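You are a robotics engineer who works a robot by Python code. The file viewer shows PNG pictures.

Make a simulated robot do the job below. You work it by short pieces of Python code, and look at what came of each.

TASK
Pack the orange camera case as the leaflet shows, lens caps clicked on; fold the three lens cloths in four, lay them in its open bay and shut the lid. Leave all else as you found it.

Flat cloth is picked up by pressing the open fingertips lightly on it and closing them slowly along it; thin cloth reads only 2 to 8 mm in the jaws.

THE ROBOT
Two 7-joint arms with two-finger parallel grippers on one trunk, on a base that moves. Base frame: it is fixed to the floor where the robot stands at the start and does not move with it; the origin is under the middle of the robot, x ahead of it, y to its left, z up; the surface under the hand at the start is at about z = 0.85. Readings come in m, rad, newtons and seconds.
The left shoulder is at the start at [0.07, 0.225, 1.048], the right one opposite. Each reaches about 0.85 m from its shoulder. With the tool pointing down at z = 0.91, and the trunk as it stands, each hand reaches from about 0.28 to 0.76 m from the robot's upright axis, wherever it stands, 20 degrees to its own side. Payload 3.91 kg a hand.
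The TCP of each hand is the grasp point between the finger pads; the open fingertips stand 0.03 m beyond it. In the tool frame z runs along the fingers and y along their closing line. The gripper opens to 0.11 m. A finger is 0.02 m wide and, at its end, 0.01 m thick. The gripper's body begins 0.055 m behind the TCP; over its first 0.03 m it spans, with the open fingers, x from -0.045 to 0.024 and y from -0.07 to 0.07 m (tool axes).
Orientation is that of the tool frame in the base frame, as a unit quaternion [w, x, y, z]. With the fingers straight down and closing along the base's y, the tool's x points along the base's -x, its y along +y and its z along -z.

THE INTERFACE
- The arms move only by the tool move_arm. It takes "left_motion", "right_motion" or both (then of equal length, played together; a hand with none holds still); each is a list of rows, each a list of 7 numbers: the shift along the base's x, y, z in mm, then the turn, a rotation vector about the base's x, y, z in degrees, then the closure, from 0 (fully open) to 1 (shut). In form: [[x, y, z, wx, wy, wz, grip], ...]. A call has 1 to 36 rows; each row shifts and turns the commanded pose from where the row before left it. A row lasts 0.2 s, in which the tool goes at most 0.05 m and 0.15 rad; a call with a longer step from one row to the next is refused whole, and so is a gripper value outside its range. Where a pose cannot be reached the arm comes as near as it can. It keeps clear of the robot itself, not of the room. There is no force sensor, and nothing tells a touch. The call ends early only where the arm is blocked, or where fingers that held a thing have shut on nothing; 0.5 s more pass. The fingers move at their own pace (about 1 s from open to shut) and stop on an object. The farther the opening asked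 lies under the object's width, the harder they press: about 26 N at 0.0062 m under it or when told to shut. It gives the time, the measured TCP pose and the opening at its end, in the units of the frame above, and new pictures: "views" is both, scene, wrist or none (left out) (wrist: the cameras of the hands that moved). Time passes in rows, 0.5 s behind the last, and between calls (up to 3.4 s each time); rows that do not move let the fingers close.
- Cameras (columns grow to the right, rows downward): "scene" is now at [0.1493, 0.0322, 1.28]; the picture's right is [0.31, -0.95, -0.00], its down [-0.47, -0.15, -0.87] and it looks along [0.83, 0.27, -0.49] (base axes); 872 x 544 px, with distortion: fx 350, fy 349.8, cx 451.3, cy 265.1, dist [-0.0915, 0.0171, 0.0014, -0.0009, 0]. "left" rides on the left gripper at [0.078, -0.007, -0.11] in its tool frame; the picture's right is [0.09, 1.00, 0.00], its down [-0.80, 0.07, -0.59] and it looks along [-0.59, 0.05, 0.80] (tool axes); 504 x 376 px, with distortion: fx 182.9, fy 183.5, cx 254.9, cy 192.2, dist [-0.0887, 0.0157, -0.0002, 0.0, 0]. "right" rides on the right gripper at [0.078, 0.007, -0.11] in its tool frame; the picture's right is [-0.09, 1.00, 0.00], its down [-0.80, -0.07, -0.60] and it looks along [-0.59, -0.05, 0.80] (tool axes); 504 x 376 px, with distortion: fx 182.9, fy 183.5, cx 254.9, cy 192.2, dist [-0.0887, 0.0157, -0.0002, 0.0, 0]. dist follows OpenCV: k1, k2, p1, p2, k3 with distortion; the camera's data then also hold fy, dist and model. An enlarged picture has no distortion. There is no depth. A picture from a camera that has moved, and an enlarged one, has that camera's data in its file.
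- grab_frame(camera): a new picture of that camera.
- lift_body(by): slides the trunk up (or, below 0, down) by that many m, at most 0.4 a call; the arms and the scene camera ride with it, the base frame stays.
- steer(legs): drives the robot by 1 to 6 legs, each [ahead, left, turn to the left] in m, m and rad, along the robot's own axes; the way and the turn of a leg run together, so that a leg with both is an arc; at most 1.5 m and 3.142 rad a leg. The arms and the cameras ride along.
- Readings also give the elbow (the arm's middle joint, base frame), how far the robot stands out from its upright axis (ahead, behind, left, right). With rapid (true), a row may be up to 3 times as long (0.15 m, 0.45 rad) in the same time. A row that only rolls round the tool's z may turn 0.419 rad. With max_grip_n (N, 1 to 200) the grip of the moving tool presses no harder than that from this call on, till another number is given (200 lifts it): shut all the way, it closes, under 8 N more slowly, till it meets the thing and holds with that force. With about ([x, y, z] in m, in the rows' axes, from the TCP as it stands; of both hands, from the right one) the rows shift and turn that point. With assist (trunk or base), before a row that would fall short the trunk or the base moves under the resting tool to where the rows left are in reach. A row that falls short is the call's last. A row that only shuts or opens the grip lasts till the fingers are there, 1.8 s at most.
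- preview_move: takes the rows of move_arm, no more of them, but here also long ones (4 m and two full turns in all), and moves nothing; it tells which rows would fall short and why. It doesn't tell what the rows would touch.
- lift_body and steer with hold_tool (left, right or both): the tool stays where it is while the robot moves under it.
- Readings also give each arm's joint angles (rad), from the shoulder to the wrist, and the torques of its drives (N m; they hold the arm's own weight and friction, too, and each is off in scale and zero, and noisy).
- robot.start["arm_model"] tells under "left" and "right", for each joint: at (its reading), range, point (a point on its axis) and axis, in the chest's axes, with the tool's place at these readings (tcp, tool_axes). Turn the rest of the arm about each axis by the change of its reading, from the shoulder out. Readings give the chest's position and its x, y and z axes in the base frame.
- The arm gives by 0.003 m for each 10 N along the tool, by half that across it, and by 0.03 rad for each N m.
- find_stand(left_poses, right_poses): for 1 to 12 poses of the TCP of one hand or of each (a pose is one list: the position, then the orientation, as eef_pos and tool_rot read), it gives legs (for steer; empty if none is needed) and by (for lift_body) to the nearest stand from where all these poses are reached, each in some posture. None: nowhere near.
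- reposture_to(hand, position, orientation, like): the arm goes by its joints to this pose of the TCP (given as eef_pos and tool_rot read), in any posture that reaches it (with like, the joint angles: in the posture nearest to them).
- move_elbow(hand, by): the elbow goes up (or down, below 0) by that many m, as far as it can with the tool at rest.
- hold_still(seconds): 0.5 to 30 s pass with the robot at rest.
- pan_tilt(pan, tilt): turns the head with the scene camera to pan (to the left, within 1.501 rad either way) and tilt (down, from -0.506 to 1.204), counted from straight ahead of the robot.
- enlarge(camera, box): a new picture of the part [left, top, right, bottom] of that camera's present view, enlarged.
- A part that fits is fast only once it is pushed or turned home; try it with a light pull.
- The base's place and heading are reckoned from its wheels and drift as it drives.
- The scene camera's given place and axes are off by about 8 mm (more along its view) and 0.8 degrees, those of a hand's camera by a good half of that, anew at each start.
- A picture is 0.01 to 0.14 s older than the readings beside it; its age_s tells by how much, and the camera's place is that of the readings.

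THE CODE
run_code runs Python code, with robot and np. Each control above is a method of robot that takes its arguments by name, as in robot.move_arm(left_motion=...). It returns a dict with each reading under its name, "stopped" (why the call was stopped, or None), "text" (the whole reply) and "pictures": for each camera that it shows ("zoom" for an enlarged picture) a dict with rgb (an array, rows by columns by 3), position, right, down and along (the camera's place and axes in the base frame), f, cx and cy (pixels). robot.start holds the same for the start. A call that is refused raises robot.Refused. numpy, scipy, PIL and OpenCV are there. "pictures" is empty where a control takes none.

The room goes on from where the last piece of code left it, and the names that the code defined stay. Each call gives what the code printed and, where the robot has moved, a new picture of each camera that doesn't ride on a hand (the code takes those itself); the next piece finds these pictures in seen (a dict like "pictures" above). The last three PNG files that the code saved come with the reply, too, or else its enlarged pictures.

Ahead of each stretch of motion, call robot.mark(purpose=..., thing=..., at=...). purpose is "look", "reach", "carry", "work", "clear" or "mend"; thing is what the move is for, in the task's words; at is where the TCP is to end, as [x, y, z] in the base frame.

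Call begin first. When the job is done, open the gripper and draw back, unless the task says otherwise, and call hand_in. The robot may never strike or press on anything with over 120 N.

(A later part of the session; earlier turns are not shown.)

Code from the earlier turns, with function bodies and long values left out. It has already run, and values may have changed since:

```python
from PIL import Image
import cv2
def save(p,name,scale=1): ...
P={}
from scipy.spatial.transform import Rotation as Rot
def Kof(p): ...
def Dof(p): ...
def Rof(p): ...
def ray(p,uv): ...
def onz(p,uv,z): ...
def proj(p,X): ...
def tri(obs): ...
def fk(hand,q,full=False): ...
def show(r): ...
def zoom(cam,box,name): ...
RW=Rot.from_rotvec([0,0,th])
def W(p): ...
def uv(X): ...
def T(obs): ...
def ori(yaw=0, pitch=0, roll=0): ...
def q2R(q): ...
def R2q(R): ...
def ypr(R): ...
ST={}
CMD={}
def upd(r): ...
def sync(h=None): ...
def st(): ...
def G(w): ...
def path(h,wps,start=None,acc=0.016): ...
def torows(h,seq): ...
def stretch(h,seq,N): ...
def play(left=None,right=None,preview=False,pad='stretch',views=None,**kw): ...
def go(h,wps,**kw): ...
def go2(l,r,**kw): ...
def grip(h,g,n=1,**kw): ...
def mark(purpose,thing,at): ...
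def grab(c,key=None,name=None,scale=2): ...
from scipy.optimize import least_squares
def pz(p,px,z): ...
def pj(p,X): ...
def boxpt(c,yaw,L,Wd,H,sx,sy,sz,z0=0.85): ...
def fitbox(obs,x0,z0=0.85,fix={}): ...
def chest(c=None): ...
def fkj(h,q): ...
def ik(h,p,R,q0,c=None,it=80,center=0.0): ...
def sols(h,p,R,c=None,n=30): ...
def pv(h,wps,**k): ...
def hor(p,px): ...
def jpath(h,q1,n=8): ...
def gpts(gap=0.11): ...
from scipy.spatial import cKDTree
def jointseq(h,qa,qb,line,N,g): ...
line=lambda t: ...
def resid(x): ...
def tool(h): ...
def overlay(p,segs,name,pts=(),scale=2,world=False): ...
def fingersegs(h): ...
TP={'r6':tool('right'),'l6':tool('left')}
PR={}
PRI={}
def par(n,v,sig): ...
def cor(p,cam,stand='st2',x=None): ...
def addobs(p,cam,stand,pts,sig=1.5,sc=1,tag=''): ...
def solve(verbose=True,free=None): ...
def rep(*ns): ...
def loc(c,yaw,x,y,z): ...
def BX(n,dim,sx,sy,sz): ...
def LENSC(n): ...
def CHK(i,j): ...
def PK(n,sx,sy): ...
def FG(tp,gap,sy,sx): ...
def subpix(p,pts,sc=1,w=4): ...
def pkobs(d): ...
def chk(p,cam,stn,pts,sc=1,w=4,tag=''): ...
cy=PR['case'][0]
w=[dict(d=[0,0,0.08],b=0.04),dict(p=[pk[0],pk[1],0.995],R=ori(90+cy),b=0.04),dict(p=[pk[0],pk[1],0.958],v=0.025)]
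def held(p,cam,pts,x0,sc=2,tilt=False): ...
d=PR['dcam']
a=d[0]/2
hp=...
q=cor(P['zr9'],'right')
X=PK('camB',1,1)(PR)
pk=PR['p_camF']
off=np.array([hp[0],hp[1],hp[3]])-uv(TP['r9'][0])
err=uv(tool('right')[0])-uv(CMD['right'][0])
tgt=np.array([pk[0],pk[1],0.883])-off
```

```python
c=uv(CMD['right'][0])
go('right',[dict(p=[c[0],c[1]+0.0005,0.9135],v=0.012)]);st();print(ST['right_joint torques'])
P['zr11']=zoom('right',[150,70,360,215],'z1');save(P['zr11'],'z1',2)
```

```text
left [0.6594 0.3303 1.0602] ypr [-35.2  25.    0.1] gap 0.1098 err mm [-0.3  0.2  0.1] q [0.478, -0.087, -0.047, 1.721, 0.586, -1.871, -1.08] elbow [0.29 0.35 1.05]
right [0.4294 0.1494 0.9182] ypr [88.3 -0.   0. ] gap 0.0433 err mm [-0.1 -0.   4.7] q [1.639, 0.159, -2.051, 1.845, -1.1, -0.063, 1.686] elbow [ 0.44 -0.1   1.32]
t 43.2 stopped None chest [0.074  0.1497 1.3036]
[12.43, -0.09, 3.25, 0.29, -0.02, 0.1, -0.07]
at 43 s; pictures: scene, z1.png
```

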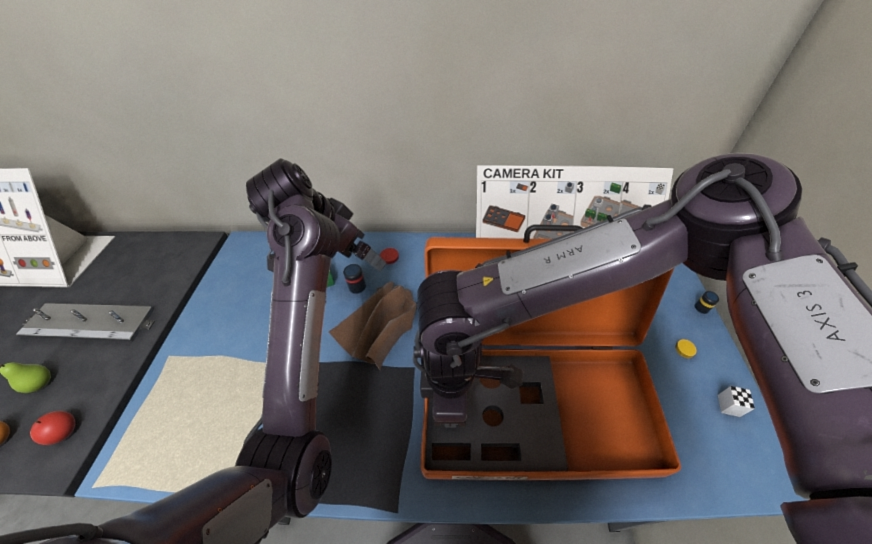

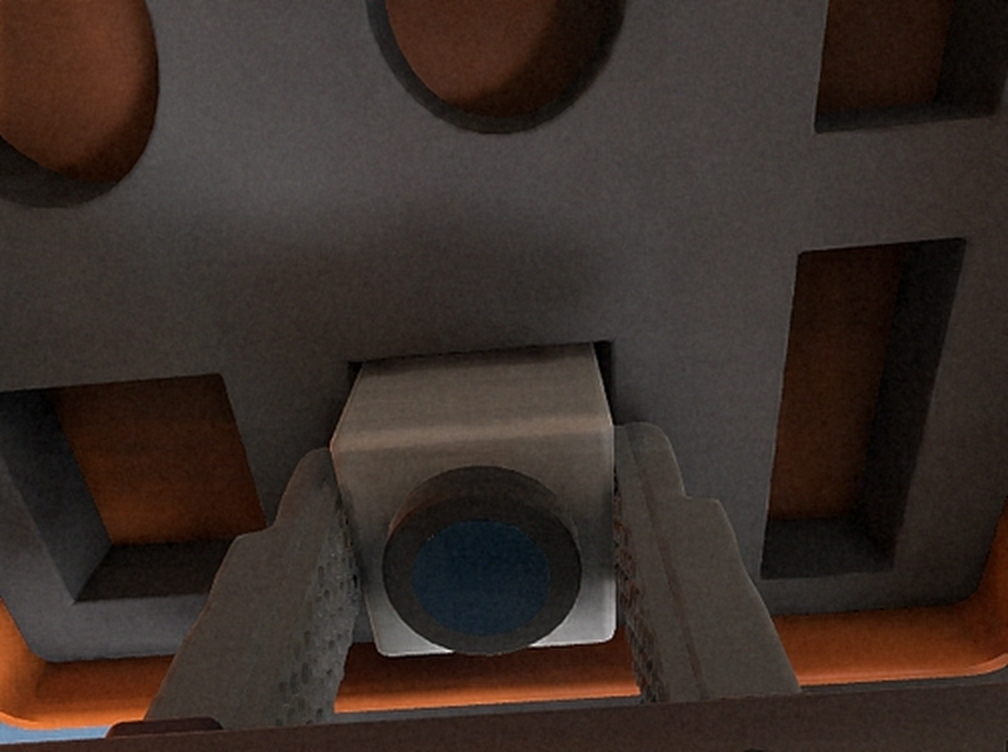

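```python
addobs(P['zr11'],'right','st2',pkobs(dict(camB=[(74,603),None,(222,373),None],camF=[None,(348,362),(612,340),None],batL=[(761,579),(800,253),(966,237),(895,570)],batR=[(815,134),None,None,None])),1.0,sc=2,tag='r11pk')
solve(False);rep('c_right','case','p_camB','tz')
def C(k,cam,stn='st2'): return cor(P[k],cam,stn)
def onv(p,px,v):
    o,d=ray(p,px);o=uv(o);d=uv(d);return o+d*(v-o[1])/d[1]
print('rim BL',T([(C('z6pk','scene'),(150,20)),(C('r9','right'),(159,187))]))
print('rim FL',T([(C('z6pk','scene'),(112,512)),(C('r9','right'),(351,177))]))
print('lid TL',T([(C('s6','scene'),(426,246)),(C('l5','left'),(5,257))]),T([(C('s6','scene'),(426,246)),(C('s3','scene','st1'),(336,232))]))
print('lid TR',T([(C('s6','scene'),(676,251)),(C('s3','scene','st1'),(584,239))]))
print('handle L',T([(C('s6','scene'),(526,229)),(C('l5','left'),(38,279))]),'R',T([(C('s6','scene'),(579,229)),(C('l5','left'),(23,277))]))
for px in [(102,51),(131,75),(60,255),(108,205),(80,140),(119,150)]: print(px,onv(C('l5','left'),px,0.2))
print('wall',pz(C('r6','right'),(240,21),0),pz(C('r6','right'),(247,2),0),'table edge',pz(C('r6','right'),(152,2),.85),pz(C('r6','right'),(106,215),.85))
print('corner',[ (lambda o,d:(uv(o)+uv(d)*(0.91-uv(o)[0])/uv(d)[0]))(*ray(C('s6','scene'),px)) for px in [(820,5),(682,228)]])
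print('back edge',pz(C('l5','left'),(300,163),.85),pz(C('l5','left'),(500,112),.85))
rep('cam2','batA','batB','c_left')
zoom('left',[0,20,150,290],'z1');zoom('scene',[560,0,872,300],'z2')
```

```text
c_right [4.3 2.7 5.5] [-0.26 -0.24 -0.45] sd [0.3 0.6 1.9] [0.09 0.09 0.09]
case [-1.2345  0.8802] sd [0.1333 0.0018]
p_camB [0.4994 0.1484 0.0474 0.0475] sd [0.0003 0.0009 0.0003 0.0003]
tz [0.85] sd [0.002]
rim BL (array([0.5416, 0.1876, 0.8956]), [0.0011, 0.0011])
rim FL (array([0.327 , 0.1935, 0.9007]), [0.0016, 0.0016])
lid TL (array([0.5845, 0.1842, 1.1241]), [0.0084, 0.0084]) (array([0.6023, 0.1852, 1.1199]), [0.0013, 0.0013])
lid TR (array([ 0.5986, -0.2267,  1.1086]), [0.0008, 0.0008])
handle L (array([0.6254, 0.0262, 1.1336]), [0.0006, 0.0006]) R (array([ 0.6233, -0.0596,  1.1346]), [0.0002, 0.0002])
(102, 51) [0.5498 0.2    0.9186]
(131, 75) [0.5817 0.2    0.9165]
(60, 255) [0.6018 0.2    1.1133]
(108, 205) [0.6185 0.2    1.0666]
(80, 140) [0.5776 0.2    1.0226]
(119, 150) [0.6074 0.2    1.0116]
wall [ 0.1721 -0.4985  0.    ] [ 0.0944 -0.5061  0.    ] table edge [ 0.2833 -0.4758  0.85  ] [ 0.6833 -0.4839  0.85  ]
corner [array([ 0.91  , -0.5062,  1.4135]), array([ 0.91  , -0.4994,  0.8825])]
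back edge [0.9204 0.2918 0.85  ] [0.9399 0.6596 0.85  ]
cam2 [  0.7612   0.1706 -48.9055] sd [0.0024 0.0022 1.0873]
batA [  0.6725   0.171  -38.1022] sd [0.002  0.0021 0.7222]
batB [ 0.7608  0.4537 28.1223] sd [0.0022 0.0013 0.6235]
c_left [-1.2  2.7  7.7] [-0.16  0.03  0.15] sd [1.1 1.1 1.7] [0.33 0.35 0.25]
at 43 s; pictures: z1.png, z2.png
```

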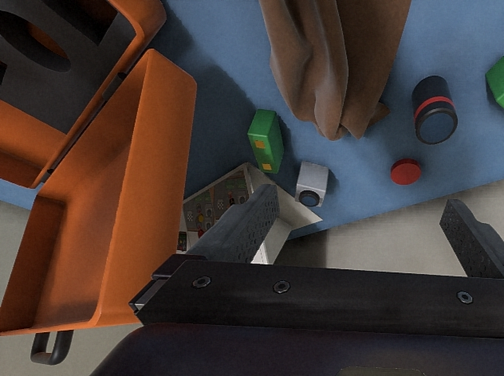

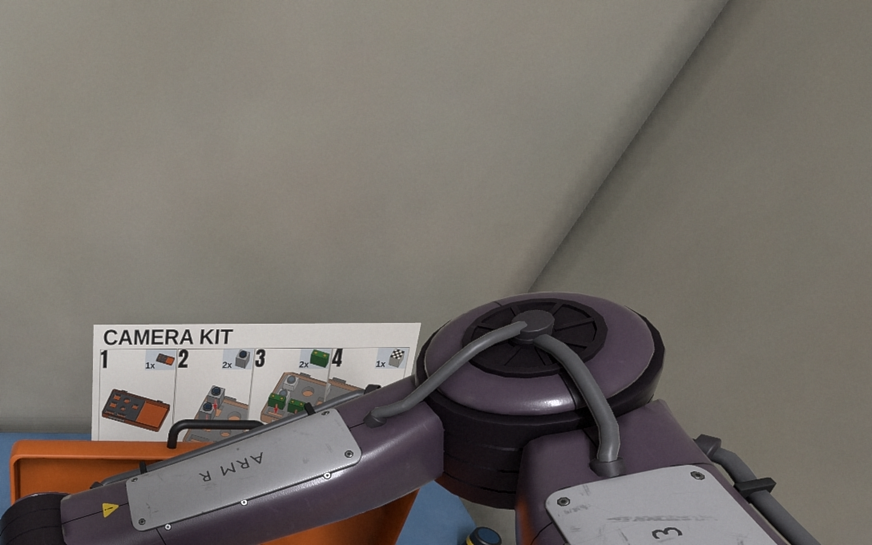

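```python
lidpts=np.array([[0.546+(0.603-0.546)*t+d*0.033,v,0.903+(1.118-0.903)*t-d*0.009] for t in np.linspace(0,1,44) for d in(0,.33,.66,1) for v in np.linspace(-.228,.196,85)]+[[0.625,v,1.138] for v in np.linspace(-.065,.035,21)])
leafpts=np.array([[0.682+(0.845-0.682)*t,v,0.853+(1.103-0.853)*t] for t in np.linspace(0,1,60) for v in np.linspace(-.325,.098,85)]+[[u_,.097,z_] for u_ in np.linspace(.68,.875,40) for z_ in np.linspace(.85,1.05,40) if z_<.853+(u_-.682)*1.53 and z_<.853+(.875-u_)*2.7])
rimpts=np.array([[u_,v_,.9] for u_ in np.linspace(.322,.542,45) for v_ in(-.228,.196)]+[[u_,v_,.9] for u_ in(.322,.542) for v_ in np.linspace(-.228,.196,85)])
lidT=cKDTree(lidpts);leafT=cKDTree(leafpts);rimT=cKDTree(rimpts)
def gp(gap):
    pts=[]
    for sy in(-1,1):
        for zz in np.linspace(-0.055,0.03,10):
            t=0.011 if zz>0.008 else 0.018
            for x in(-.01,.01):
                for y in (gap/2,gap/2+t): pts.append([x,sy*y,zz])
    for x in np.linspace(-.045,.024,6):
        for y in np.linspace(-.07,.07,13):
            for zz in(-.055,-.07,-.085): pts.append([x,y,zz])
    for x in np.linspace(-.04,.03,5):
        for y in np.linspace(-.07,.07,13):
            for zz in(-.10,-.115): pts.append([x,y,zz])
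    for y in(-.025,0,.025):
        for x,zz in((.1,-.12),(.07,-.095),(.085,-.14),(.095,-.105)): pts.append([x,y,zz])
    for a in np.linspace(0,6.28,13)[:-1]:
        for zz in(-.135,-.16,-.19,-.22): pts.append([.045*np.cos(a),.045*np.sin(a),zz])
    return np.array(pts)
def handclear(p,R,gap):
    X=np.array(p)+(RW.inv()*R).apply(gp(gap));return np.array([lidT.query(X)[0].min(),leafT.query(X)[0].min(),rimT.query(X)[0].min(),X[:,1].min()+.5])
def armclear(h,q,c=None):
    cp,cR=chest(c);pts=fkj(h,np.array(q))[3];X=uv(cp+pts@cR.T);seg=np.vstack([np.linspace(X[3],X[4],20),np.linspace(X[4],X[5],6)])
    return min(lidT.query(seg)[0].min(),leafT.query(seg)[0].min())-0.045
def tcp_for(pt,R,dz): return np.array(pt)-(RW.inv()*R).apply([0,0,dz])   # the point pt lies dz beyond the TCP along the fingers
qL=np.array(ST['left_joint angles'])
def test(h,name,pt,yaws,pitches,gap,seeds,cs=(None,)):
    for yaw in yaws:
        for pit in pitches:
            R=ori(yaw,pit);p=tcp_for(pt,R,0.017);hc=handclear(p,R,gap);out=''
            if hc[:2].min()>0.008:
              for c in cs:
                for sd in seeds:
                    q,e,m,el=ik(h,p,R,sd,c,center=0.5)
                    out+=' | '+('m%.2f arm%.3f el%s'%(m,armclear(h,q,c),el[1:].round(2)) if e<1e-3 else 'X%.3f'%e)
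            print(name,yaw,pit,'hand',hc[:3].round(3),out)
sL=[qL,[1.5,0.5,-1.8,1.0,-1.1,0,1.8]]
test('left','cam2',[.7612,.1706,.888],[-48.9,-138.9],[10,20,30,40],0.065,sL,(None,[.074,.15,1.2]))
test('left','batA',[.6725,.171,.885],[-38.1,141.9],[-20,-10,0,10,20,30],0.04,sL,(None,[.074,.15,1.2]))
test('left','batA',[.6725,.171,.885],[-128.1],[10,20,30,40],0.08,sL,(None,[.074,.15,1.2]))
```

```text
cam2 -48.9 10 hand [0.055 0.018 0.153]  | m0.15 arm-0.007 el[0.3  1.18] | X0.124 | m0.16 arm0.009 el[0.3  1.06] | m0.03 arm-0.006 el[0.3  1.21]
cam2 -48.9 20 hand [0.039 0.033 0.144]  | m0.28 arm0.036 el[0.33 1.14] | m0.30 arm0.014 el[0.33 1.24] | m0.16 arm0.030 el[0.3  1.03] | m0.42 arm0.024 el[0.37 1.19]
cam2 -48.9 30 hand [0.038 0.034 0.133]  | m0.38 arm0.039 el[0.36 1.12] | m0.56 arm0.037 el[0.4 1.2] | m0.27 arm0.039 el[0.33 1.02] | m0.52 arm0.035 el[0.43 1.16]
cam2 -48.9 40 hand [0.038 0.033 0.117]  | m0.47 arm0.047 el[0.39 1.1 ] | m0.70 arm0.047 el[0.44 1.18] | m0.40 arm0.046 el[0.38 1.  ] | m0.65 arm0.046 el[0.48 1.13]
cam2 -138.9 10 hand [0.087 0.002 0.164] 
cam2 -138.9 20 hand [0.1   0.01  0.176]  | X0.066 | X0.149 | X0.041 | X0.127
cam2 -138.9 30 hand [0.112 0.019 0.18 ]  | X0.088 | X0.127 | X0.062 | X0.097
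cam2 -138.9 40 hand [0.125 0.029 0.179]  | X0.112 | X0.125 | X0.084 | X0.094
batA -38.1 -20 hand [0.001 0.026 0.103] 
batA -38.1 -10 hand [0.001 0.04  0.099] 
batA -38.1 0 hand [0.003 0.051 0.089] 
batA -38.1 10 hand [0.001 0.049 0.078] 
batA -38.1 20 hand [0.001 0.049 0.067] 
batA -38.1 30 hand [0.001 0.048 0.055] 
batA 141.9 -20 hand [0.    0.049 0.051] 
batA 141.9 -10 hand [0.001 0.049 0.064] 
batA 141.9 0 hand [0.002 0.033 0.077] 
batA 141.9 10 hand [0.004 0.007 0.089] 
batA 141.9 20 hand [0.016 0.002 0.1  ] 
batA 141.9 30 hand [0.027 0.002 0.102] 
batA -128.1 10 hand [0.002 0.032 0.081] 
batA -128.1 20 hand [0.009 0.031 0.083]  | m0.20 arm0.040 el[0.32 1.15] | m0.02 arm-0.002 el[0.32 1.26] | m0.06 arm-0.006 el[0.28 1.02] | m0.21 arm-0.000 el[0.34 1.23]
batA -128.1 30 hand [0.022 0.03  0.084]  | m0.18 arm0.046 el[0.32 1.16] | X0.030 | m0.04 arm0.024 el[0.27 1.05] | m0.12 arm0.016 el[0.35 1.21]
batA -128.1 40 hand [0.037 0.029 0.083]  | X0.022 | X0.021 | m0.13 arm0.077 el[0.33 1.1 ] | m0.07 arm0.051 el[0.36 1.19]
at 43 s; pictures: none, as the robot has not moved
```

```python
q=cor(P['zr11'],'right');print('foam left edge',pz(q,(90,329),.88),pz(q,(430,302),.88),'rim inner/outer',pz(q,(200,346),.9),pz(q,(200,356),.9))
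q=cor(P['zr9'],'right');print('foam left edge',pz(q,(90,328),.88),pz(q,(400,309),.88),'rim outer',pz(q,(90,354),.895),pz(q,(400,334),.895))
mark('clear','first camera',[0.429,0.149,0.99])
c=uv(CMD['right'][0]);CMD['right'][0]=CMD['right'][0]
play(right=[(W(c+[0,0,0.003]),CMD['right'][1],G(0.054))]*3)
st()
cu=PR['cube'];c2=PR['cam2'];Rc2=ori(c2[2],30);g2=tcp_for([c2[0],c2[1],0.892],Rc2,0.017);pre2=tcp_for(g2,Rc2,0.075)+[0,0,0.005]
wr=[dict(d=[0,0,0.08],b=0.04),dict(p=[0.42,-0.2,1.0],R=ori(20),b=0.1),dict(p=[cu[0],cu[1]+0.015,0.99],R=ori(cu[2]),g=G(0.06))]
wl=[dict(p=pre2+[-0.015,0.03,0.03],R=Rc2,g=G(0.068),b=0.03),dict(p=pre2)]
pv('right',wr);pv('left',wl);print(pre2,min(handclear(uv(p),R,.09)[:3].min() for p,R,g in path('left',wl)))
```

```text
foam left edge [0.5062 0.1897 0.88  ] [0.3532 0.1906 0.88  ] rim inner/outer [0.452  0.1879 0.9   ] [0.4531 0.1934 0.9   ]
foam left edge [0.5203 0.1876 0.88  ] [0.3513 0.1924 0.88  ] rim outer [0.5177 0.1948 0.895 ] [0.3549 0.1981 0.895 ]
left [0.6601 0.3302 1.0602] ypr [-35.2  25.    0.1] gap 0.1098 err mm [0.4 0.1 0.1] q [0.48, -0.087, -0.049, 1.721, 0.586, -1.873, -1.079] elbow [0.29 0.35 1.05]
right [0.4286 0.1488 0.9174] ypr [88.3 -0.1 -0.1] gap 0.0543 err mm [-1.  -0.6  0.9] q [1.639, 0.161, -2.051, 1.848, -1.101, -0.063, 1.688] elbow [ 0.44 -0.1   1.31]
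t 43.9 stopped None chest [0.0749 0.1497 1.3032]
right 18 rows | every row is in reach
left 6 rows | left hand would fall short: row 3, 4, 5, 6 (row 3: the arm would meet the robot's body; short by 0.011 m and 0.017 rad; another posture of the arm reaches the last pose; with assist the robot looks for a place from which the rows are in reach)
[0.7309 0.2053 0.9767] 0.014302717503914125
at 44 s; pictures: scene
```

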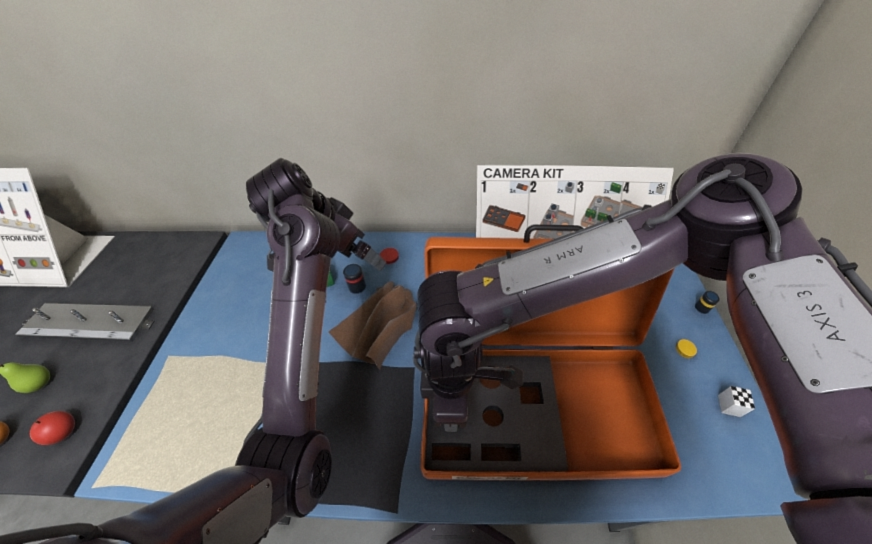

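```python
mark('reach','chequered cube',[cu[0],cu[1]+0.015,0.99])
go('right',wr);st()
pre2=g2+[-0.008,0.035,0.062]
wl=[dict(p=pre2+[-0.01,0.06,0.03],R=Rc2,g=G(0.068),b=0.04),dict(p=pre2)]
pv('left',wl+[dict(p=g2)]);print(pre2,min(handclear(uv(p),R,.08)[:3].min() for p,R,g in path('left',wl)))
grab('right','r12','right')
```

```text
left [0.66   0.3288 1.0603] ypr [-35.2  24.9   0. ] gap 0.1098 err mm [ 0.4 -1.4  0.2] q [0.482, -0.089, -0.044, 1.716, 0.586, -1.869, -1.082] elbow [0.29 0.35 1.05]
right [ 0.43   -0.3804  0.9905] ypr [-15.2  -0.1   0.1] gap 0.0585 err mm [-1.3 -0.1  0.5] q [1.813, 1.63, -1.95, 1.677, -1.435, -0.03, 1.887] elbow [ 0.14 -0.38  1.3 ]
t 48.5 stopped None chest [0.0738 0.1467 1.3035]
left 8 rows | left hand would fall short: row 3, 4, 5, 6, 7, 8 (row 3: the arm would meet the robot's body; short by 0.011 m and 0.017 rad; another posture of the arm reaches the last pose; with assist the robot looks for a place from which the rows are in reach)
[0.7476 0.2121 0.9687] 0.033369587119179416
at 49 s; pictures: scene, right.png
```

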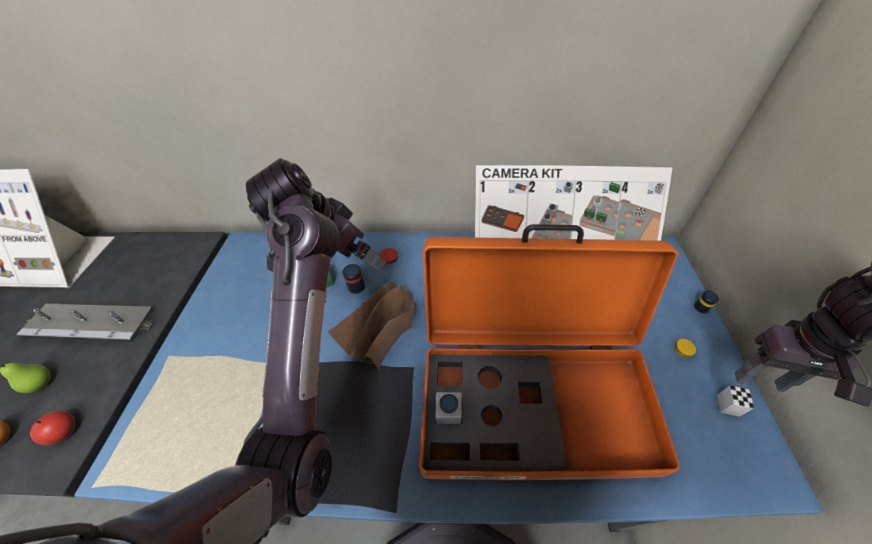

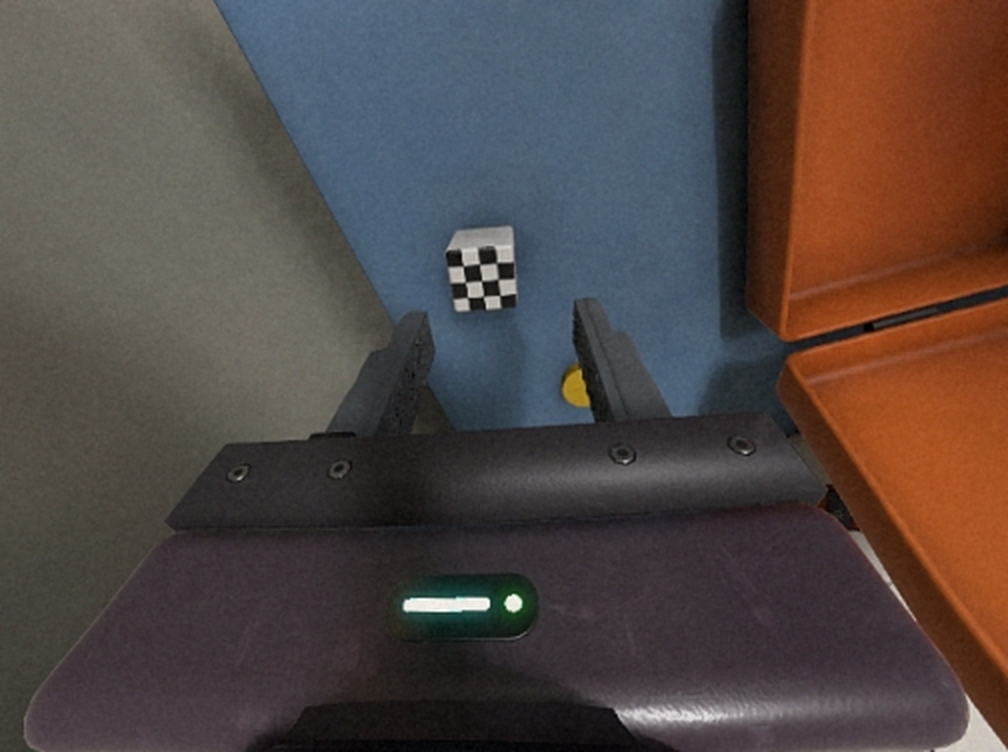

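```python
def swivel(h,p,R,q,c=None,n=60,sgn=1,step=0.12):
    q=np.array(q,float);out=[];prev=None
    for i in range(n):
        q,e,m,el=ik(h,p,R,q,c)
        if e>1e-3: break
        out.append((q.copy(),m,el));J=fkj(h,q)[2];nv=np.linalg.svd(J)[2][-1]
        if prev is None: nv=nv*np.sign(nv[2])*sgn
        elif nv@prev<0: nv=-nv
        prev=nv;q=q+nv*step
        if m<1e-3 and i>0: break
    return out
qL=np.array(ST['left_joint angles'])
for p,R in ((uv(CMD['left'][0]),CMD['left'][1]),(g2,Rc2)):
    print(p)
    for q,m,el in swivel('left',p,R,qL,sgn=-1)[::4]: print('  ',q.round(2),'%.2f'%m,el.round(2),'%.3f'%armclear('left',q))
```

```text
[0.6596 0.3302 1.0601]
   [ 0.49 -0.09 -0.03  1.7   0.58 -1.86 -1.09] 0.14 [0.3  0.34 1.05] 0.129
   [ 0.54  0.01 -0.17  1.65  0.96 -1.92 -1.33] 0.09 [0.31 0.37 1.06] 0.116
   [ 0.6   0.11 -0.31  1.59  1.27 -2.01 -1.51] 0.00 [0.32 0.4  1.07] 0.106
[0.7556 0.1771 0.9067]
at 49 s; pictures: none, as the robot has not moved
```

```python
def follow(h,wps,q=None,c=None,center=0.0,every=1,start=None):
    q=np.array(ST[h+'_joint angles']) if q is None else q
    for i,(p,R,g) in enumerate(path(h,wps,start=start)):
        q,e,m,el=ik(h,uv(p),R,q,c,center=center,it=30)
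        if i%every==0: print('   ',uv(p).round(3),q.round(2),'e%.3f m%.2f'%(e,m),el.round(2))
    return q
follow('left',wl+[dict(p=g2)])
for pit in(30,38):
    Rc=ori(c2[2],pit);gg=tcp_for([c2[0],c2[1],0.892],Rc,0.017)
    for mid in ([0.70,0.33,0.97],[0.74,0.33,0.97],[0.72,0.30,0.96]):
        print(pit,mid);pv('left',[dict(p=mid,R=ori(-40,40),g=G(0.068),b=0.04),dict(p=gg+[-0.008,0.035,0.055],R=Rc),dict(p=gg)])
```

```text
[0.67  0.322 1.052] [ 0.5  -0.13 -0.    1.65  0.57 -1.82 -1.14] e0.000 m0.19 [0.3  0.33 1.05]
    [0.691 0.307 1.035] [ 0.54 -0.21  0.06  1.54  0.55 -1.74 -1.22] e0.000 m0.19 [0.31 0.31 1.06]
    [0.72  0.285 1.013] [ 0.62 -0.3   0.18  1.37  0.49 -1.62 -1.32] e0.000 m0.10 [0.32 0.29 1.08]
    [0.739 0.256 0.991] [ 0.68 -0.36  0.25  1.22  0.45 -1.51 -1.36] e0.000 m0.04 [0.33 0.27 1.1 ]
    [0.746 0.221 0.97 ] [ 0.69 -0.4   0.25  1.12  0.43 -1.4  -1.33] e0.002 m0.00 [0.33 0.26 1.1 ]
    [0.751 0.196 0.94 ] [ 0.7  -0.4   0.28  1.02  0.34 -1.3  -1.24] e0.013 m0.00 [0.33 0.26 1.1 ]
    [0.754 0.183 0.917] [ 0.71 -0.4   0.29  0.93  0.26 -1.22 -1.17] e0.009 m0.00 [0.34 0.26 1.1 ]
    [0.756 0.177 0.907] [ 0.71 -0.4   0.29  0.88  0.23 -1.18 -1.14] e0.004 m0.00 [0.34 0.26 1.11]
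30 [0.7, 0.33, 0.97]
left 9 rows | left hand would fall short: row 3, 4, 6, 7, 8, 9 (row 3: the arm would meet the robot's body; short by 0.038 m and 0.122 rad; another posture of the arm reaches the last pose; with assist the robot looks for a place from which the rows are in reach)
30 [0.74, 0.33, 0.97]
left 9 rows | left hand would fall short: row 3, 4, 7, 8, 9 (row 3: the arm would meet the robot's body; short by 0.043 m and 0.105 rad; another posture of the arm reaches the last pose; with assist the robot looks for a place from which the rows are in reach)
30 [0.72, 0.3, 0.96]
left 9 rows | left hand would fall short: row 3, 4, 7, 8, 9 (row 3: the arm would meet the robot's body; short by 0.04 m and 0.087 rad; another posture of the arm reaches the last pose; with assist the robot looks for a place from which the rows are in reach)
38 [0.7, 0.33, 0.97]
left 9 rows | left hand would fall short: row 3, 4, 5, 6, 7, 8, 9 (row 3: the arm would meet the robot's body; short by 0.038 m and 0.122 rad; another posture of the arm reaches the last pose; with assist the robot looks for a place from which the rows are in reach)
38 [0.74, 0.33, 0.97]
left 9 rows | left hand would fall short: row 3, 4, 5, 6, 7, 8, 9 (row 3: the arm would meet the robot's body; short by 0.043 m and 0.105 rad; another posture of the arm reaches the last pose; with assist the robot looks for a place from which the rows are in reach)
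38 [0.72, 0.3, 0.96]
left 9 rows | left hand would fall short: row 3, 4, 6, 7, 8, 9 (row 3: the arm would meet the robot's body; short by 0.04 m and 0.087 rad; another posture of the arm reaches the last pose; with assist the robot looks for a place from which the rows are in reach)
at 49 s; pictures: scene
```

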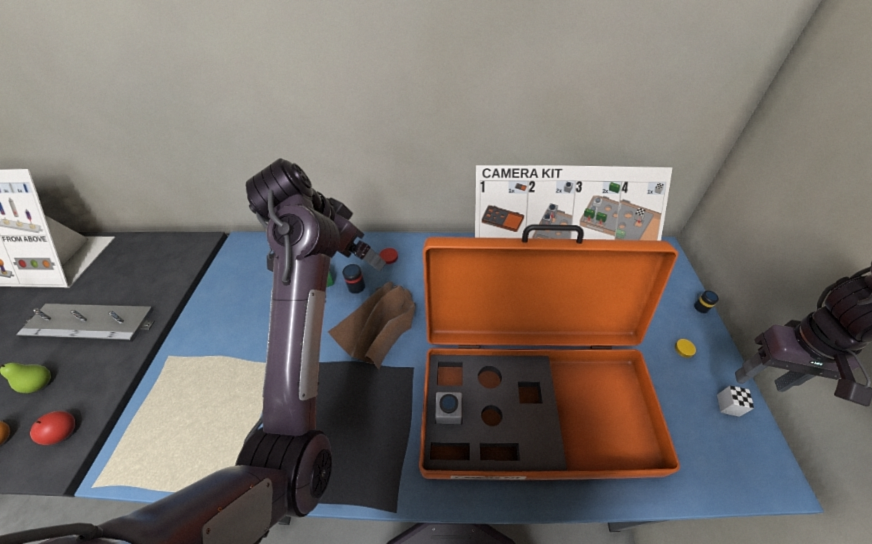

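```python
for mid,R in (([0.72,0.31,0.98],ori(-15,35)),([0.73,0.30,0.97],ori(-25,35)),([0.70,0.32,0.99],ori(-5,40))):
    print(mid,ypr(R).round());w=[dict(p=mid,R=R,g=G(0.068))];pv('left',w);q=follow('left',w,every=99)
    for qq,m,el in swivel('left',mid,R,q,sgn=-1)[::4]: print('  ',qq.round(2),'%.2f'%m,el.round(2),'%.3f'%armclear('left',qq))
```

```text
[0.72, 0.31, 0.98] [-15.  35.   0.]
left 6 rows | left hand would fall short: row 3, 4, 5 (row 3: the arm would meet the robot's body; short by 0.009 m and 0.035 rad; another posture of the arm reaches the last pose; with assist the robot looks for a place from which the rows are in reach)
    [0.665 0.328 1.053] [ 0.48 -0.11 -0.03  1.69  0.6  -1.81 -1.08] e0.000 m0.19 [0.29 0.34 1.05]
   [ 0.45 -0.36  0.14  1.49  0.63 -1.26 -1.02] 0.04 [0.28 0.27 1.06] 0.062
   [ 0.4  -0.26  0.08  1.52  0.34 -1.31 -0.67] 0.14 [0.27 0.3  1.04] 0.081
   [ 0.38 -0.17  0.06  1.53  0.01 -1.32 -0.33] 0.23 [0.27 0.32 1.04] 0.096
   [ 0.39 -0.09  0.04  1.52 -0.31 -1.31  0.02] 0.32 [0.27 0.35 1.04] 0.099
   [ 0.42  0.02  0.    1.49 -0.61 -1.27  0.37] 0.42 [0.28 0.38 1.04] 0.099
   [ 0.49  0.16 -0.1   1.45 -0.85 -1.17  0.72] 0.56 [0.3  0.42 1.05] 0.099
   [ 0.58  0.33 -0.3   1.42 -0.99 -1.02  1.04] 0.47 [0.31 0.46 1.08] 0.099
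   [ 0.72  0.49 -0.58  1.41 -1.02 -0.84  1.31] 0.45 [0.33 0.5  1.11] 0.099
   [ 0.9   0.62 -0.9   1.42 -0.98 -0.67  1.53] 0.49 [0.35 0.53 1.16] 0.099
   [ 1.12  0.69 -1.24  1.44 -0.9  -0.52  1.71] 0.56 [0.36 0.55 1.2 ] 0.099
   [ 1.35  0.71 -1.59  1.46 -0.81 -0.39  1.88] 0.66 [0.37 0.55 1.25] 0.099
   [ 1.57  0.67 -1.93  1.48 -0.68 -0.27  2.06] 0.64 [0.39 0.54 1.3 ] 0.099
   [ 1.78  0.57 -2.26  1.5  -0.53 -0.17  2.25] 0.31 [0.4  0.52 1.35] 0.099
   [ 1.93  0.41 -2.56  1.52 -0.34 -0.1   2.46] 0.00 [0.41 0.48 1.39] 0.099
[0.73, 0.3, 0.97] [-25.  35.   0.]
left 5 rows | left hand would fall short: row 3, 4, 5 (row 3: the arm would meet the robot's body; short by 0.035 m and 0.07 rad; another posture of the arm reaches the last pose; with assist the robot looks for a place from which the rows are in reach)
    [0.668 0.326 1.049] [ 0.48 -0.13 -0.01  1.67  0.6  -1.8  -1.1 ] e0.000 m0.21 [0.29 0.33 1.05]
   [ 0.51 -0.4   0.27  1.41  0.5  -1.29 -1.14] 0.00 [0.29 0.26 1.07] 0.067
   [ 0.46 -0.32  0.22  1.44  0.18 -1.32 -0.79] 0.08 [0.28 0.28 1.06] 0.086
   [ 0.44 -0.24  0.19  1.44 -0.14 -1.32 -0.45] 0.16 [0.28 0.31 1.05] 0.105
   [ 0.45 -0.15  0.17  1.41 -0.46 -1.29 -0.11] 0.26 [0.29 0.33 1.05] 0.106
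   [ 0.48 -0.03  0.1   1.37 -0.74 -1.23  0.24] 0.38 [0.3  0.37 1.05] 0.106
   [ 0.54  0.13 -0.06  1.33 -0.94 -1.1   0.59] 0.52 [0.31 0.41 1.06] 0.106
   [ 0.63  0.31 -0.3   1.31 -1.03 -0.91  0.88] 0.44 [0.32 0.46 1.08] 0.106
   [ 0.75  0.47 -0.6   1.31 -1.02 -0.71  1.12] 0.45 [0.34 0.5  1.12] 0.106
   [ 0.93  0.6  -0.92  1.33 -0.95 -0.53  1.33] 0.51 [0.35 0.53 1.16] 0.106
   [ 1.13  0.66 -1.26  1.35 -0.86 -0.38  1.51] 0.61 [0.37 0.54 1.2 ] 0.106
   [ 1.35  0.68 -1.61  1.37 -0.75 -0.25  1.69] 0.72 [0.38 0.54 1.25] 0.106
   [ 1.56  0.64 -1.95  1.4  -0.6  -0.14  1.88] 0.61 [0.39 0.54 1.29] 0.106
   [ 1.75  0.54 -2.28  1.42 -0.43 -0.05  2.08] 0.29 [0.4  0.51 1.34] 0.106
   [ 1.88  0.4  -2.57  1.43 -0.24  0.01  2.29] 0.00 [0.41 0.48 1.38] 0.106
[0.7, 0.32, 0.99] [-5. 40.  0.]
left 7 rows | left hand would fall short: row 4, 5, 6 (row 4: the arm would meet the robot's body; short by 0.016 m and 0.122 rad; another posture of the arm reaches the last pose; with assist the robot looks for a place from which the rows are in reach)
    [0.663 0.329 1.055] [ 0.47 -0.1  -0.03  1.7   0.6  -1.82 -1.08] e0.000 m0.19 [0.29 0.34 1.05]
   [ 0.33 -0.37  0.06  1.64  0.69 -1.15 -0.91] 0.03 [0.25 0.26 1.05] 0.073
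   [ 0.28 -0.22 -0.03  1.66  0.45 -1.22 -0.55] 0.19 [0.24 0.31 1.03] 0.087
   [ 0.27 -0.09 -0.08  1.68  0.17 -1.25 -0.19] 0.31 [0.24 0.34 1.02] 0.093
   [ 0.28  0.03 -0.11  1.68 -0.13 -1.25  0.16] 0.43 [0.24 0.38 1.02] 0.093
   [ 0.31  0.15 -0.15  1.67 -0.42 -1.23  0.52] 0.55 [0.25 0.41 1.03] 0.093
   [ 0.39  0.29 -0.24  1.64 -0.67 -1.16  0.88] 0.69 [0.27 0.45 1.04] 0.093
   [ 0.5   0.45 -0.41  1.62 -0.83 -1.06  1.23] 0.64 [0.29 0.5  1.07] 0.093
   [ 0.67  0.61 -0.68  1.61 -0.89 -0.92  1.51] 0.58 [0.31 0.53 1.12] 0.093
   [ 0.89  0.72 -0.99  1.61 -0.88 -0.79  1.74] 0.59 [0.33 0.56 1.16] 0.093
   [ 1.14  0.78 -1.33  1.62 -0.83 -0.68  1.93] 0.64 [0.35 0.57 1.21] 0.093
   [ 1.39  0.77 -1.67  1.63 -0.76 -0.57  2.11] 0.71 [0.36 0.57 1.26] 0.093
   [ 1.64  0.71 -2.01  1.64 -0.66 -0.47  2.28] 0.55 [0.38 0.55 1.31] 0.093
   [ 1.85  0.58 -2.33  1.65 -0.53 -0.38  2.48] 0.23 [0.39 0.52 1.36] 0.093
   [ 1.98  0.43 -2.57  1.67 -0.41 -0.32  2.65] 0.00 [0.4  0.49 1.4 ] 0.093
at 49 s; pictures: scene
```

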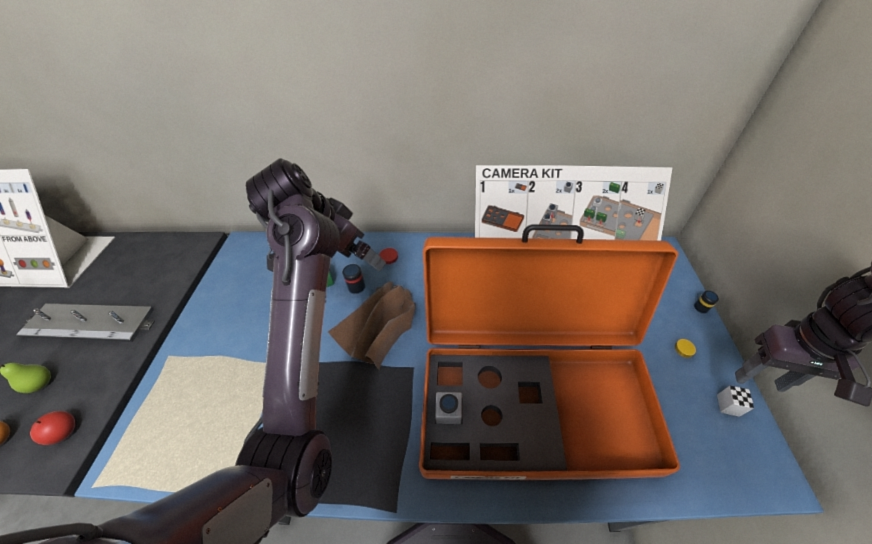

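```python
def jcheck(h,q1,gap=0.11):
    q0=np.array(ST[h+'_joint angles']);cp,cR=chest();Xs=[];cl=[]
    for t in np.linspace(0,1,25):
        q=q0+(q1-q0)*t;pos,Rm,_,_=fkj(h,q);p=uv(cp+cR@pos);R=Rot.from_matrix(cR@Rm);Xs.append(p+(RW.inv()*R).apply(gp(gap)));cl.append(list(handclear(p,R,gap)[:3])+[armclear(h,q)])
    Xs=np.vstack(Xs);print(q1.round(2),'min',Xs.min(0).round(2),'max',Xs.max(0).round(2),'clear',np.min(cl,0).round(3))
mid=[0.72,0.31,0.99];Rm_=ori(-28,33)
for sd in ([0.54,0.13,-0.06,1.33,-0.94,-1.1,0.59],[0.75,0.47,-0.6,1.31,-1.02,-0.71,1.12],[1.13,0.66,-1.26,1.35,-0.86,-0.38,1.51]):
    q,e,m,el=ik('left',mid,Rm_,sd);print(e,m,el.round(2));jcheck('left',q)
    follow('left',[dict(p=pre2,R=Rc2),dict(p=g2)],q=q,every=3,start=[W(mid),Rm_,0])
```

```text
9.240927344169652e-05 0.3102674320919281 [0.32 0.4  1.07]
[ 0.58  0.09  0.06  1.33 -1.16 -1.19  0.63] min [0.53 0.24 0.96] max [0.79 0.43 1.28] clear [0.067 0.148 0.169 0.121]
    [0.723 0.299 0.988] [ 0.6   0.08  0.04  1.29 -1.15 -1.18  0.61] e0.000 m0.31 [0.32 0.4  1.07]
    [0.746 0.216 0.963] [ 0.8   0.02 -0.12  0.92 -1.08 -1.05  0.35] e0.000 m0.39 [0.37 0.38 1.11]
    [0.756 0.177 0.907] [ 0.83 -0.02 -0.26  0.71 -0.81 -0.89  0.18] e0.000 m0.38 [0.37 0.36 1.12]
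1.053975214364687e-05 0.30019374453804026 [0.34 0.5  1.13]
[ 0.79  0.49 -0.56  1.33 -1.17 -0.7   1.17] min [0.53 0.22 0.96] max [0.83 0.43 1.29] clear [0.057 0.131 0.169 0.098]
    [0.723 0.299 0.988] [ 0.81  0.47 -0.57  1.29 -1.17 -0.69  1.13] e0.000 m0.30 [0.35 0.5  1.13]
    [0.746 0.216 0.963] [ 1.    0.24 -0.71  0.89 -1.14 -0.56  0.79] e0.000 m0.33 [0.39 0.43 1.16]
    [0.756 0.177 0.907] [ 1.01  0.1  -0.79  0.63 -0.95 -0.49  0.64] e0.000 m0.50 [0.4  0.39 1.16]
6.98645766497821e-06 0.5069223844194585 [0.36 0.55 1.22]
[ 1.16  0.7  -1.24  1.38 -0.96 -0.33  1.51] min [0.53 0.14 0.96] max [0.85 0.43 1.33] clear [0.016 0.064 0.169 0.067]
    [0.723 0.299 0.988] [ 1.17  0.67 -1.25  1.35 -0.96 -0.31  1.47] e0.000 m0.50 [0.37 0.54 1.22]
    [0.746 0.216 0.963] [ 1.26  0.36 -1.35  0.96 -0.98 -0.11  1.16] e0.000 m0.48 [0.41 0.46 1.22]
    [0.756 0.177 0.907] [ 1.21  0.16 -1.41  0.68 -0.87 -0.06  1.08] e0.000 m0.57 [0.42 0.4  1.2 ]
at 49 s; pictures: none, as the robot has not moved
```

```python
mark('reach','second camera',g2)
r=robot.reposture_to(hand='left',position=W(mid).tolist(),orientation=R2q(Rm_),like=[0.79,0.49,-0.56,1.33,-1.17,-0.7,1.17]);upd(r);sync('left');st()
wl=[dict(p=pre2,R=Rc2,g=G(0.068))]
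pv('left',wl+[dict(p=g2)])
grab('left','l13','left');TP['l13']=tool('left')
P['zl13']=zoom('left',[100,50,240,190],'z1');save(P['zl13'],'z1',2)
P['zl13b']=zoom('left',[260,20,440,160],'z2');save(P['zl13b'],'z2',2)
```

```text
left [0.7203 0.3098 0.9905] ypr [-28.2  33.    0. ] gap 0.1098 err mm [0. 0. 0.] q [0.784, 0.496, -0.553, 1.347, -1.175, -0.705, 1.178] elbow [0.34 0.51 1.12]
right [ 0.43   -0.3804  0.9905] ypr [-15.2  -0.1   0.1] gap 0.0585 err mm [-1.3 -0.1  0.5] q [1.813, 1.632, -1.95, 1.676, -1.433, -0.028, 1.883] elbow [ 0.14 -0.38  1.3 ]
t 52.4 stopped None chest [0.0741 0.1474 1.3035]
left 7 rows | every row is in reach
at 52 s; pictures: scene, left.png, z1.png, z2.png
```

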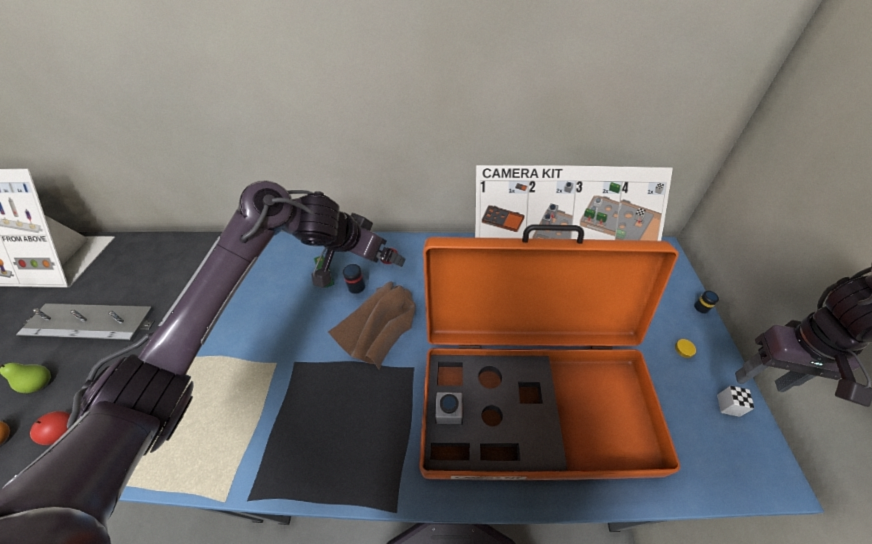

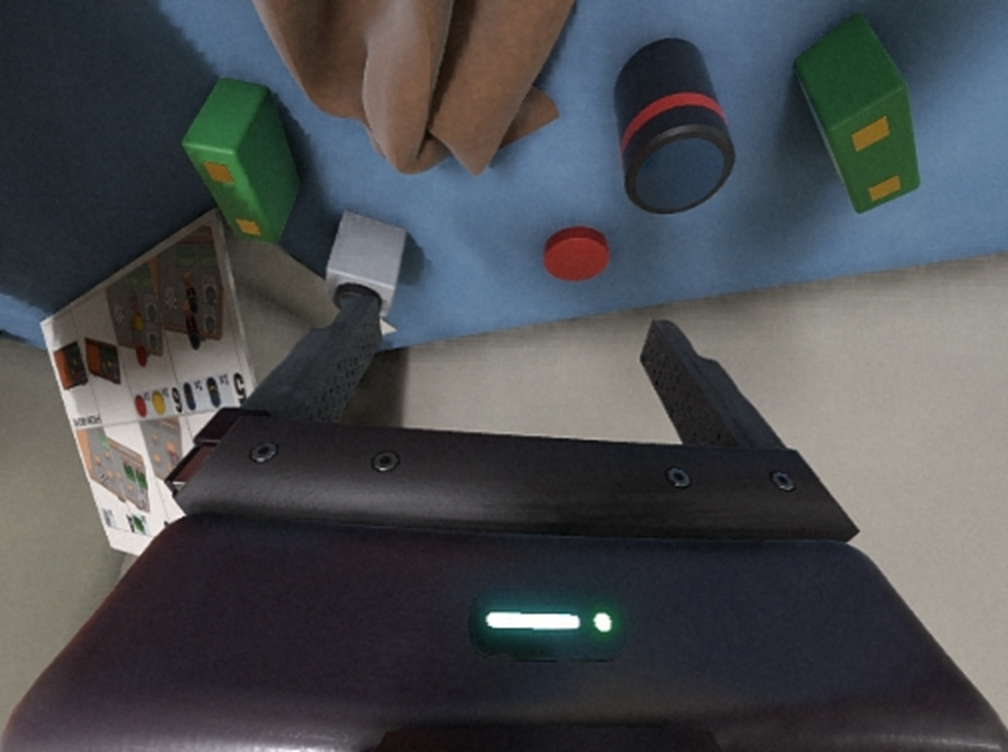

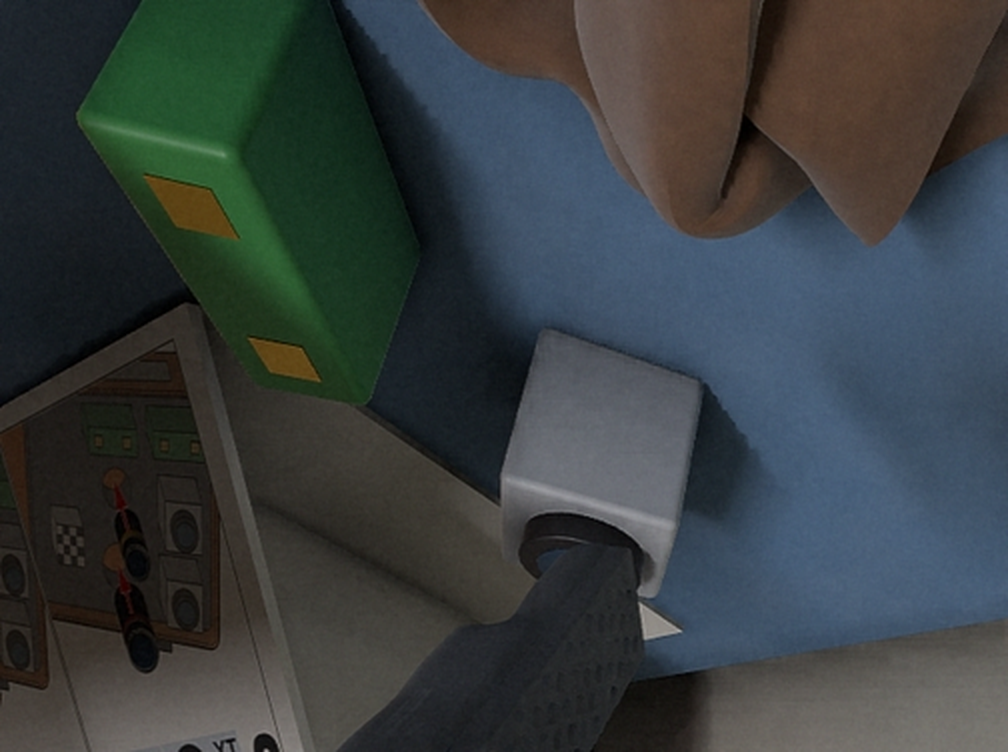

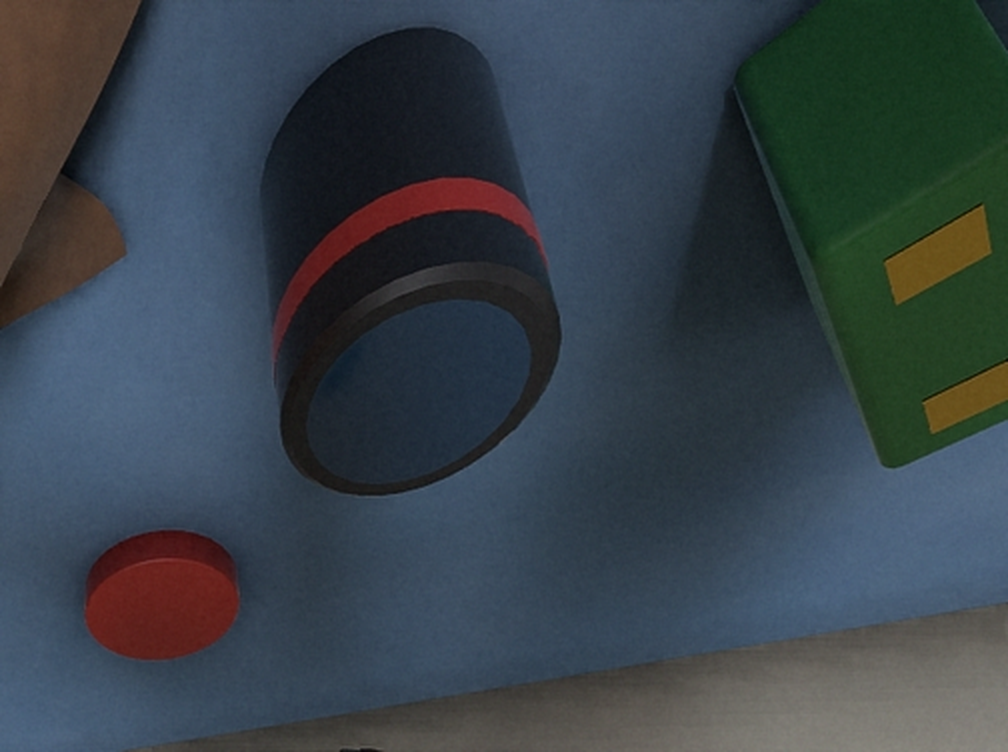

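```python
z=zoom('left',[15,100,135,220],'z1');P['zleaf']=z
z2=zoom('left',[20,150,90,215],'z2')
def rect(p,name):
    # straighten the leaflet
    o=np.array([0.845,0.098,1.103]);ex=np.array([0,-.42,0]);ey=np.array([0.682-.845,0,.853-1.103])
    a,b=np.meshgrid(np.linspace(-.03,1.03,1260),np.linspace(0.45,1.05,540));X=o+a[...,None]*ex+b[...,None]*ey
    m=pj(cor(p,'left'),X.reshape(-1,3)).reshape(540,1260,2).astype(np.float32)
    im=cv2.remap(np.ascontiguousarray(p['rgb']),m[...,0],m[...,1],cv2.INTER_CUBIC);return (255*np.clip(im/255*1.8,0,1)**.8).astype(np.uint8)
Image.fromarray(np.vstack([rect(z,''),rect(z2,'')])).save('z2.png')
P['z13far']=zoom('scene',[300,235,430,310],'z3')
```

```text
at 52 s; pictures: z1.png, z2.png, z3.png
```

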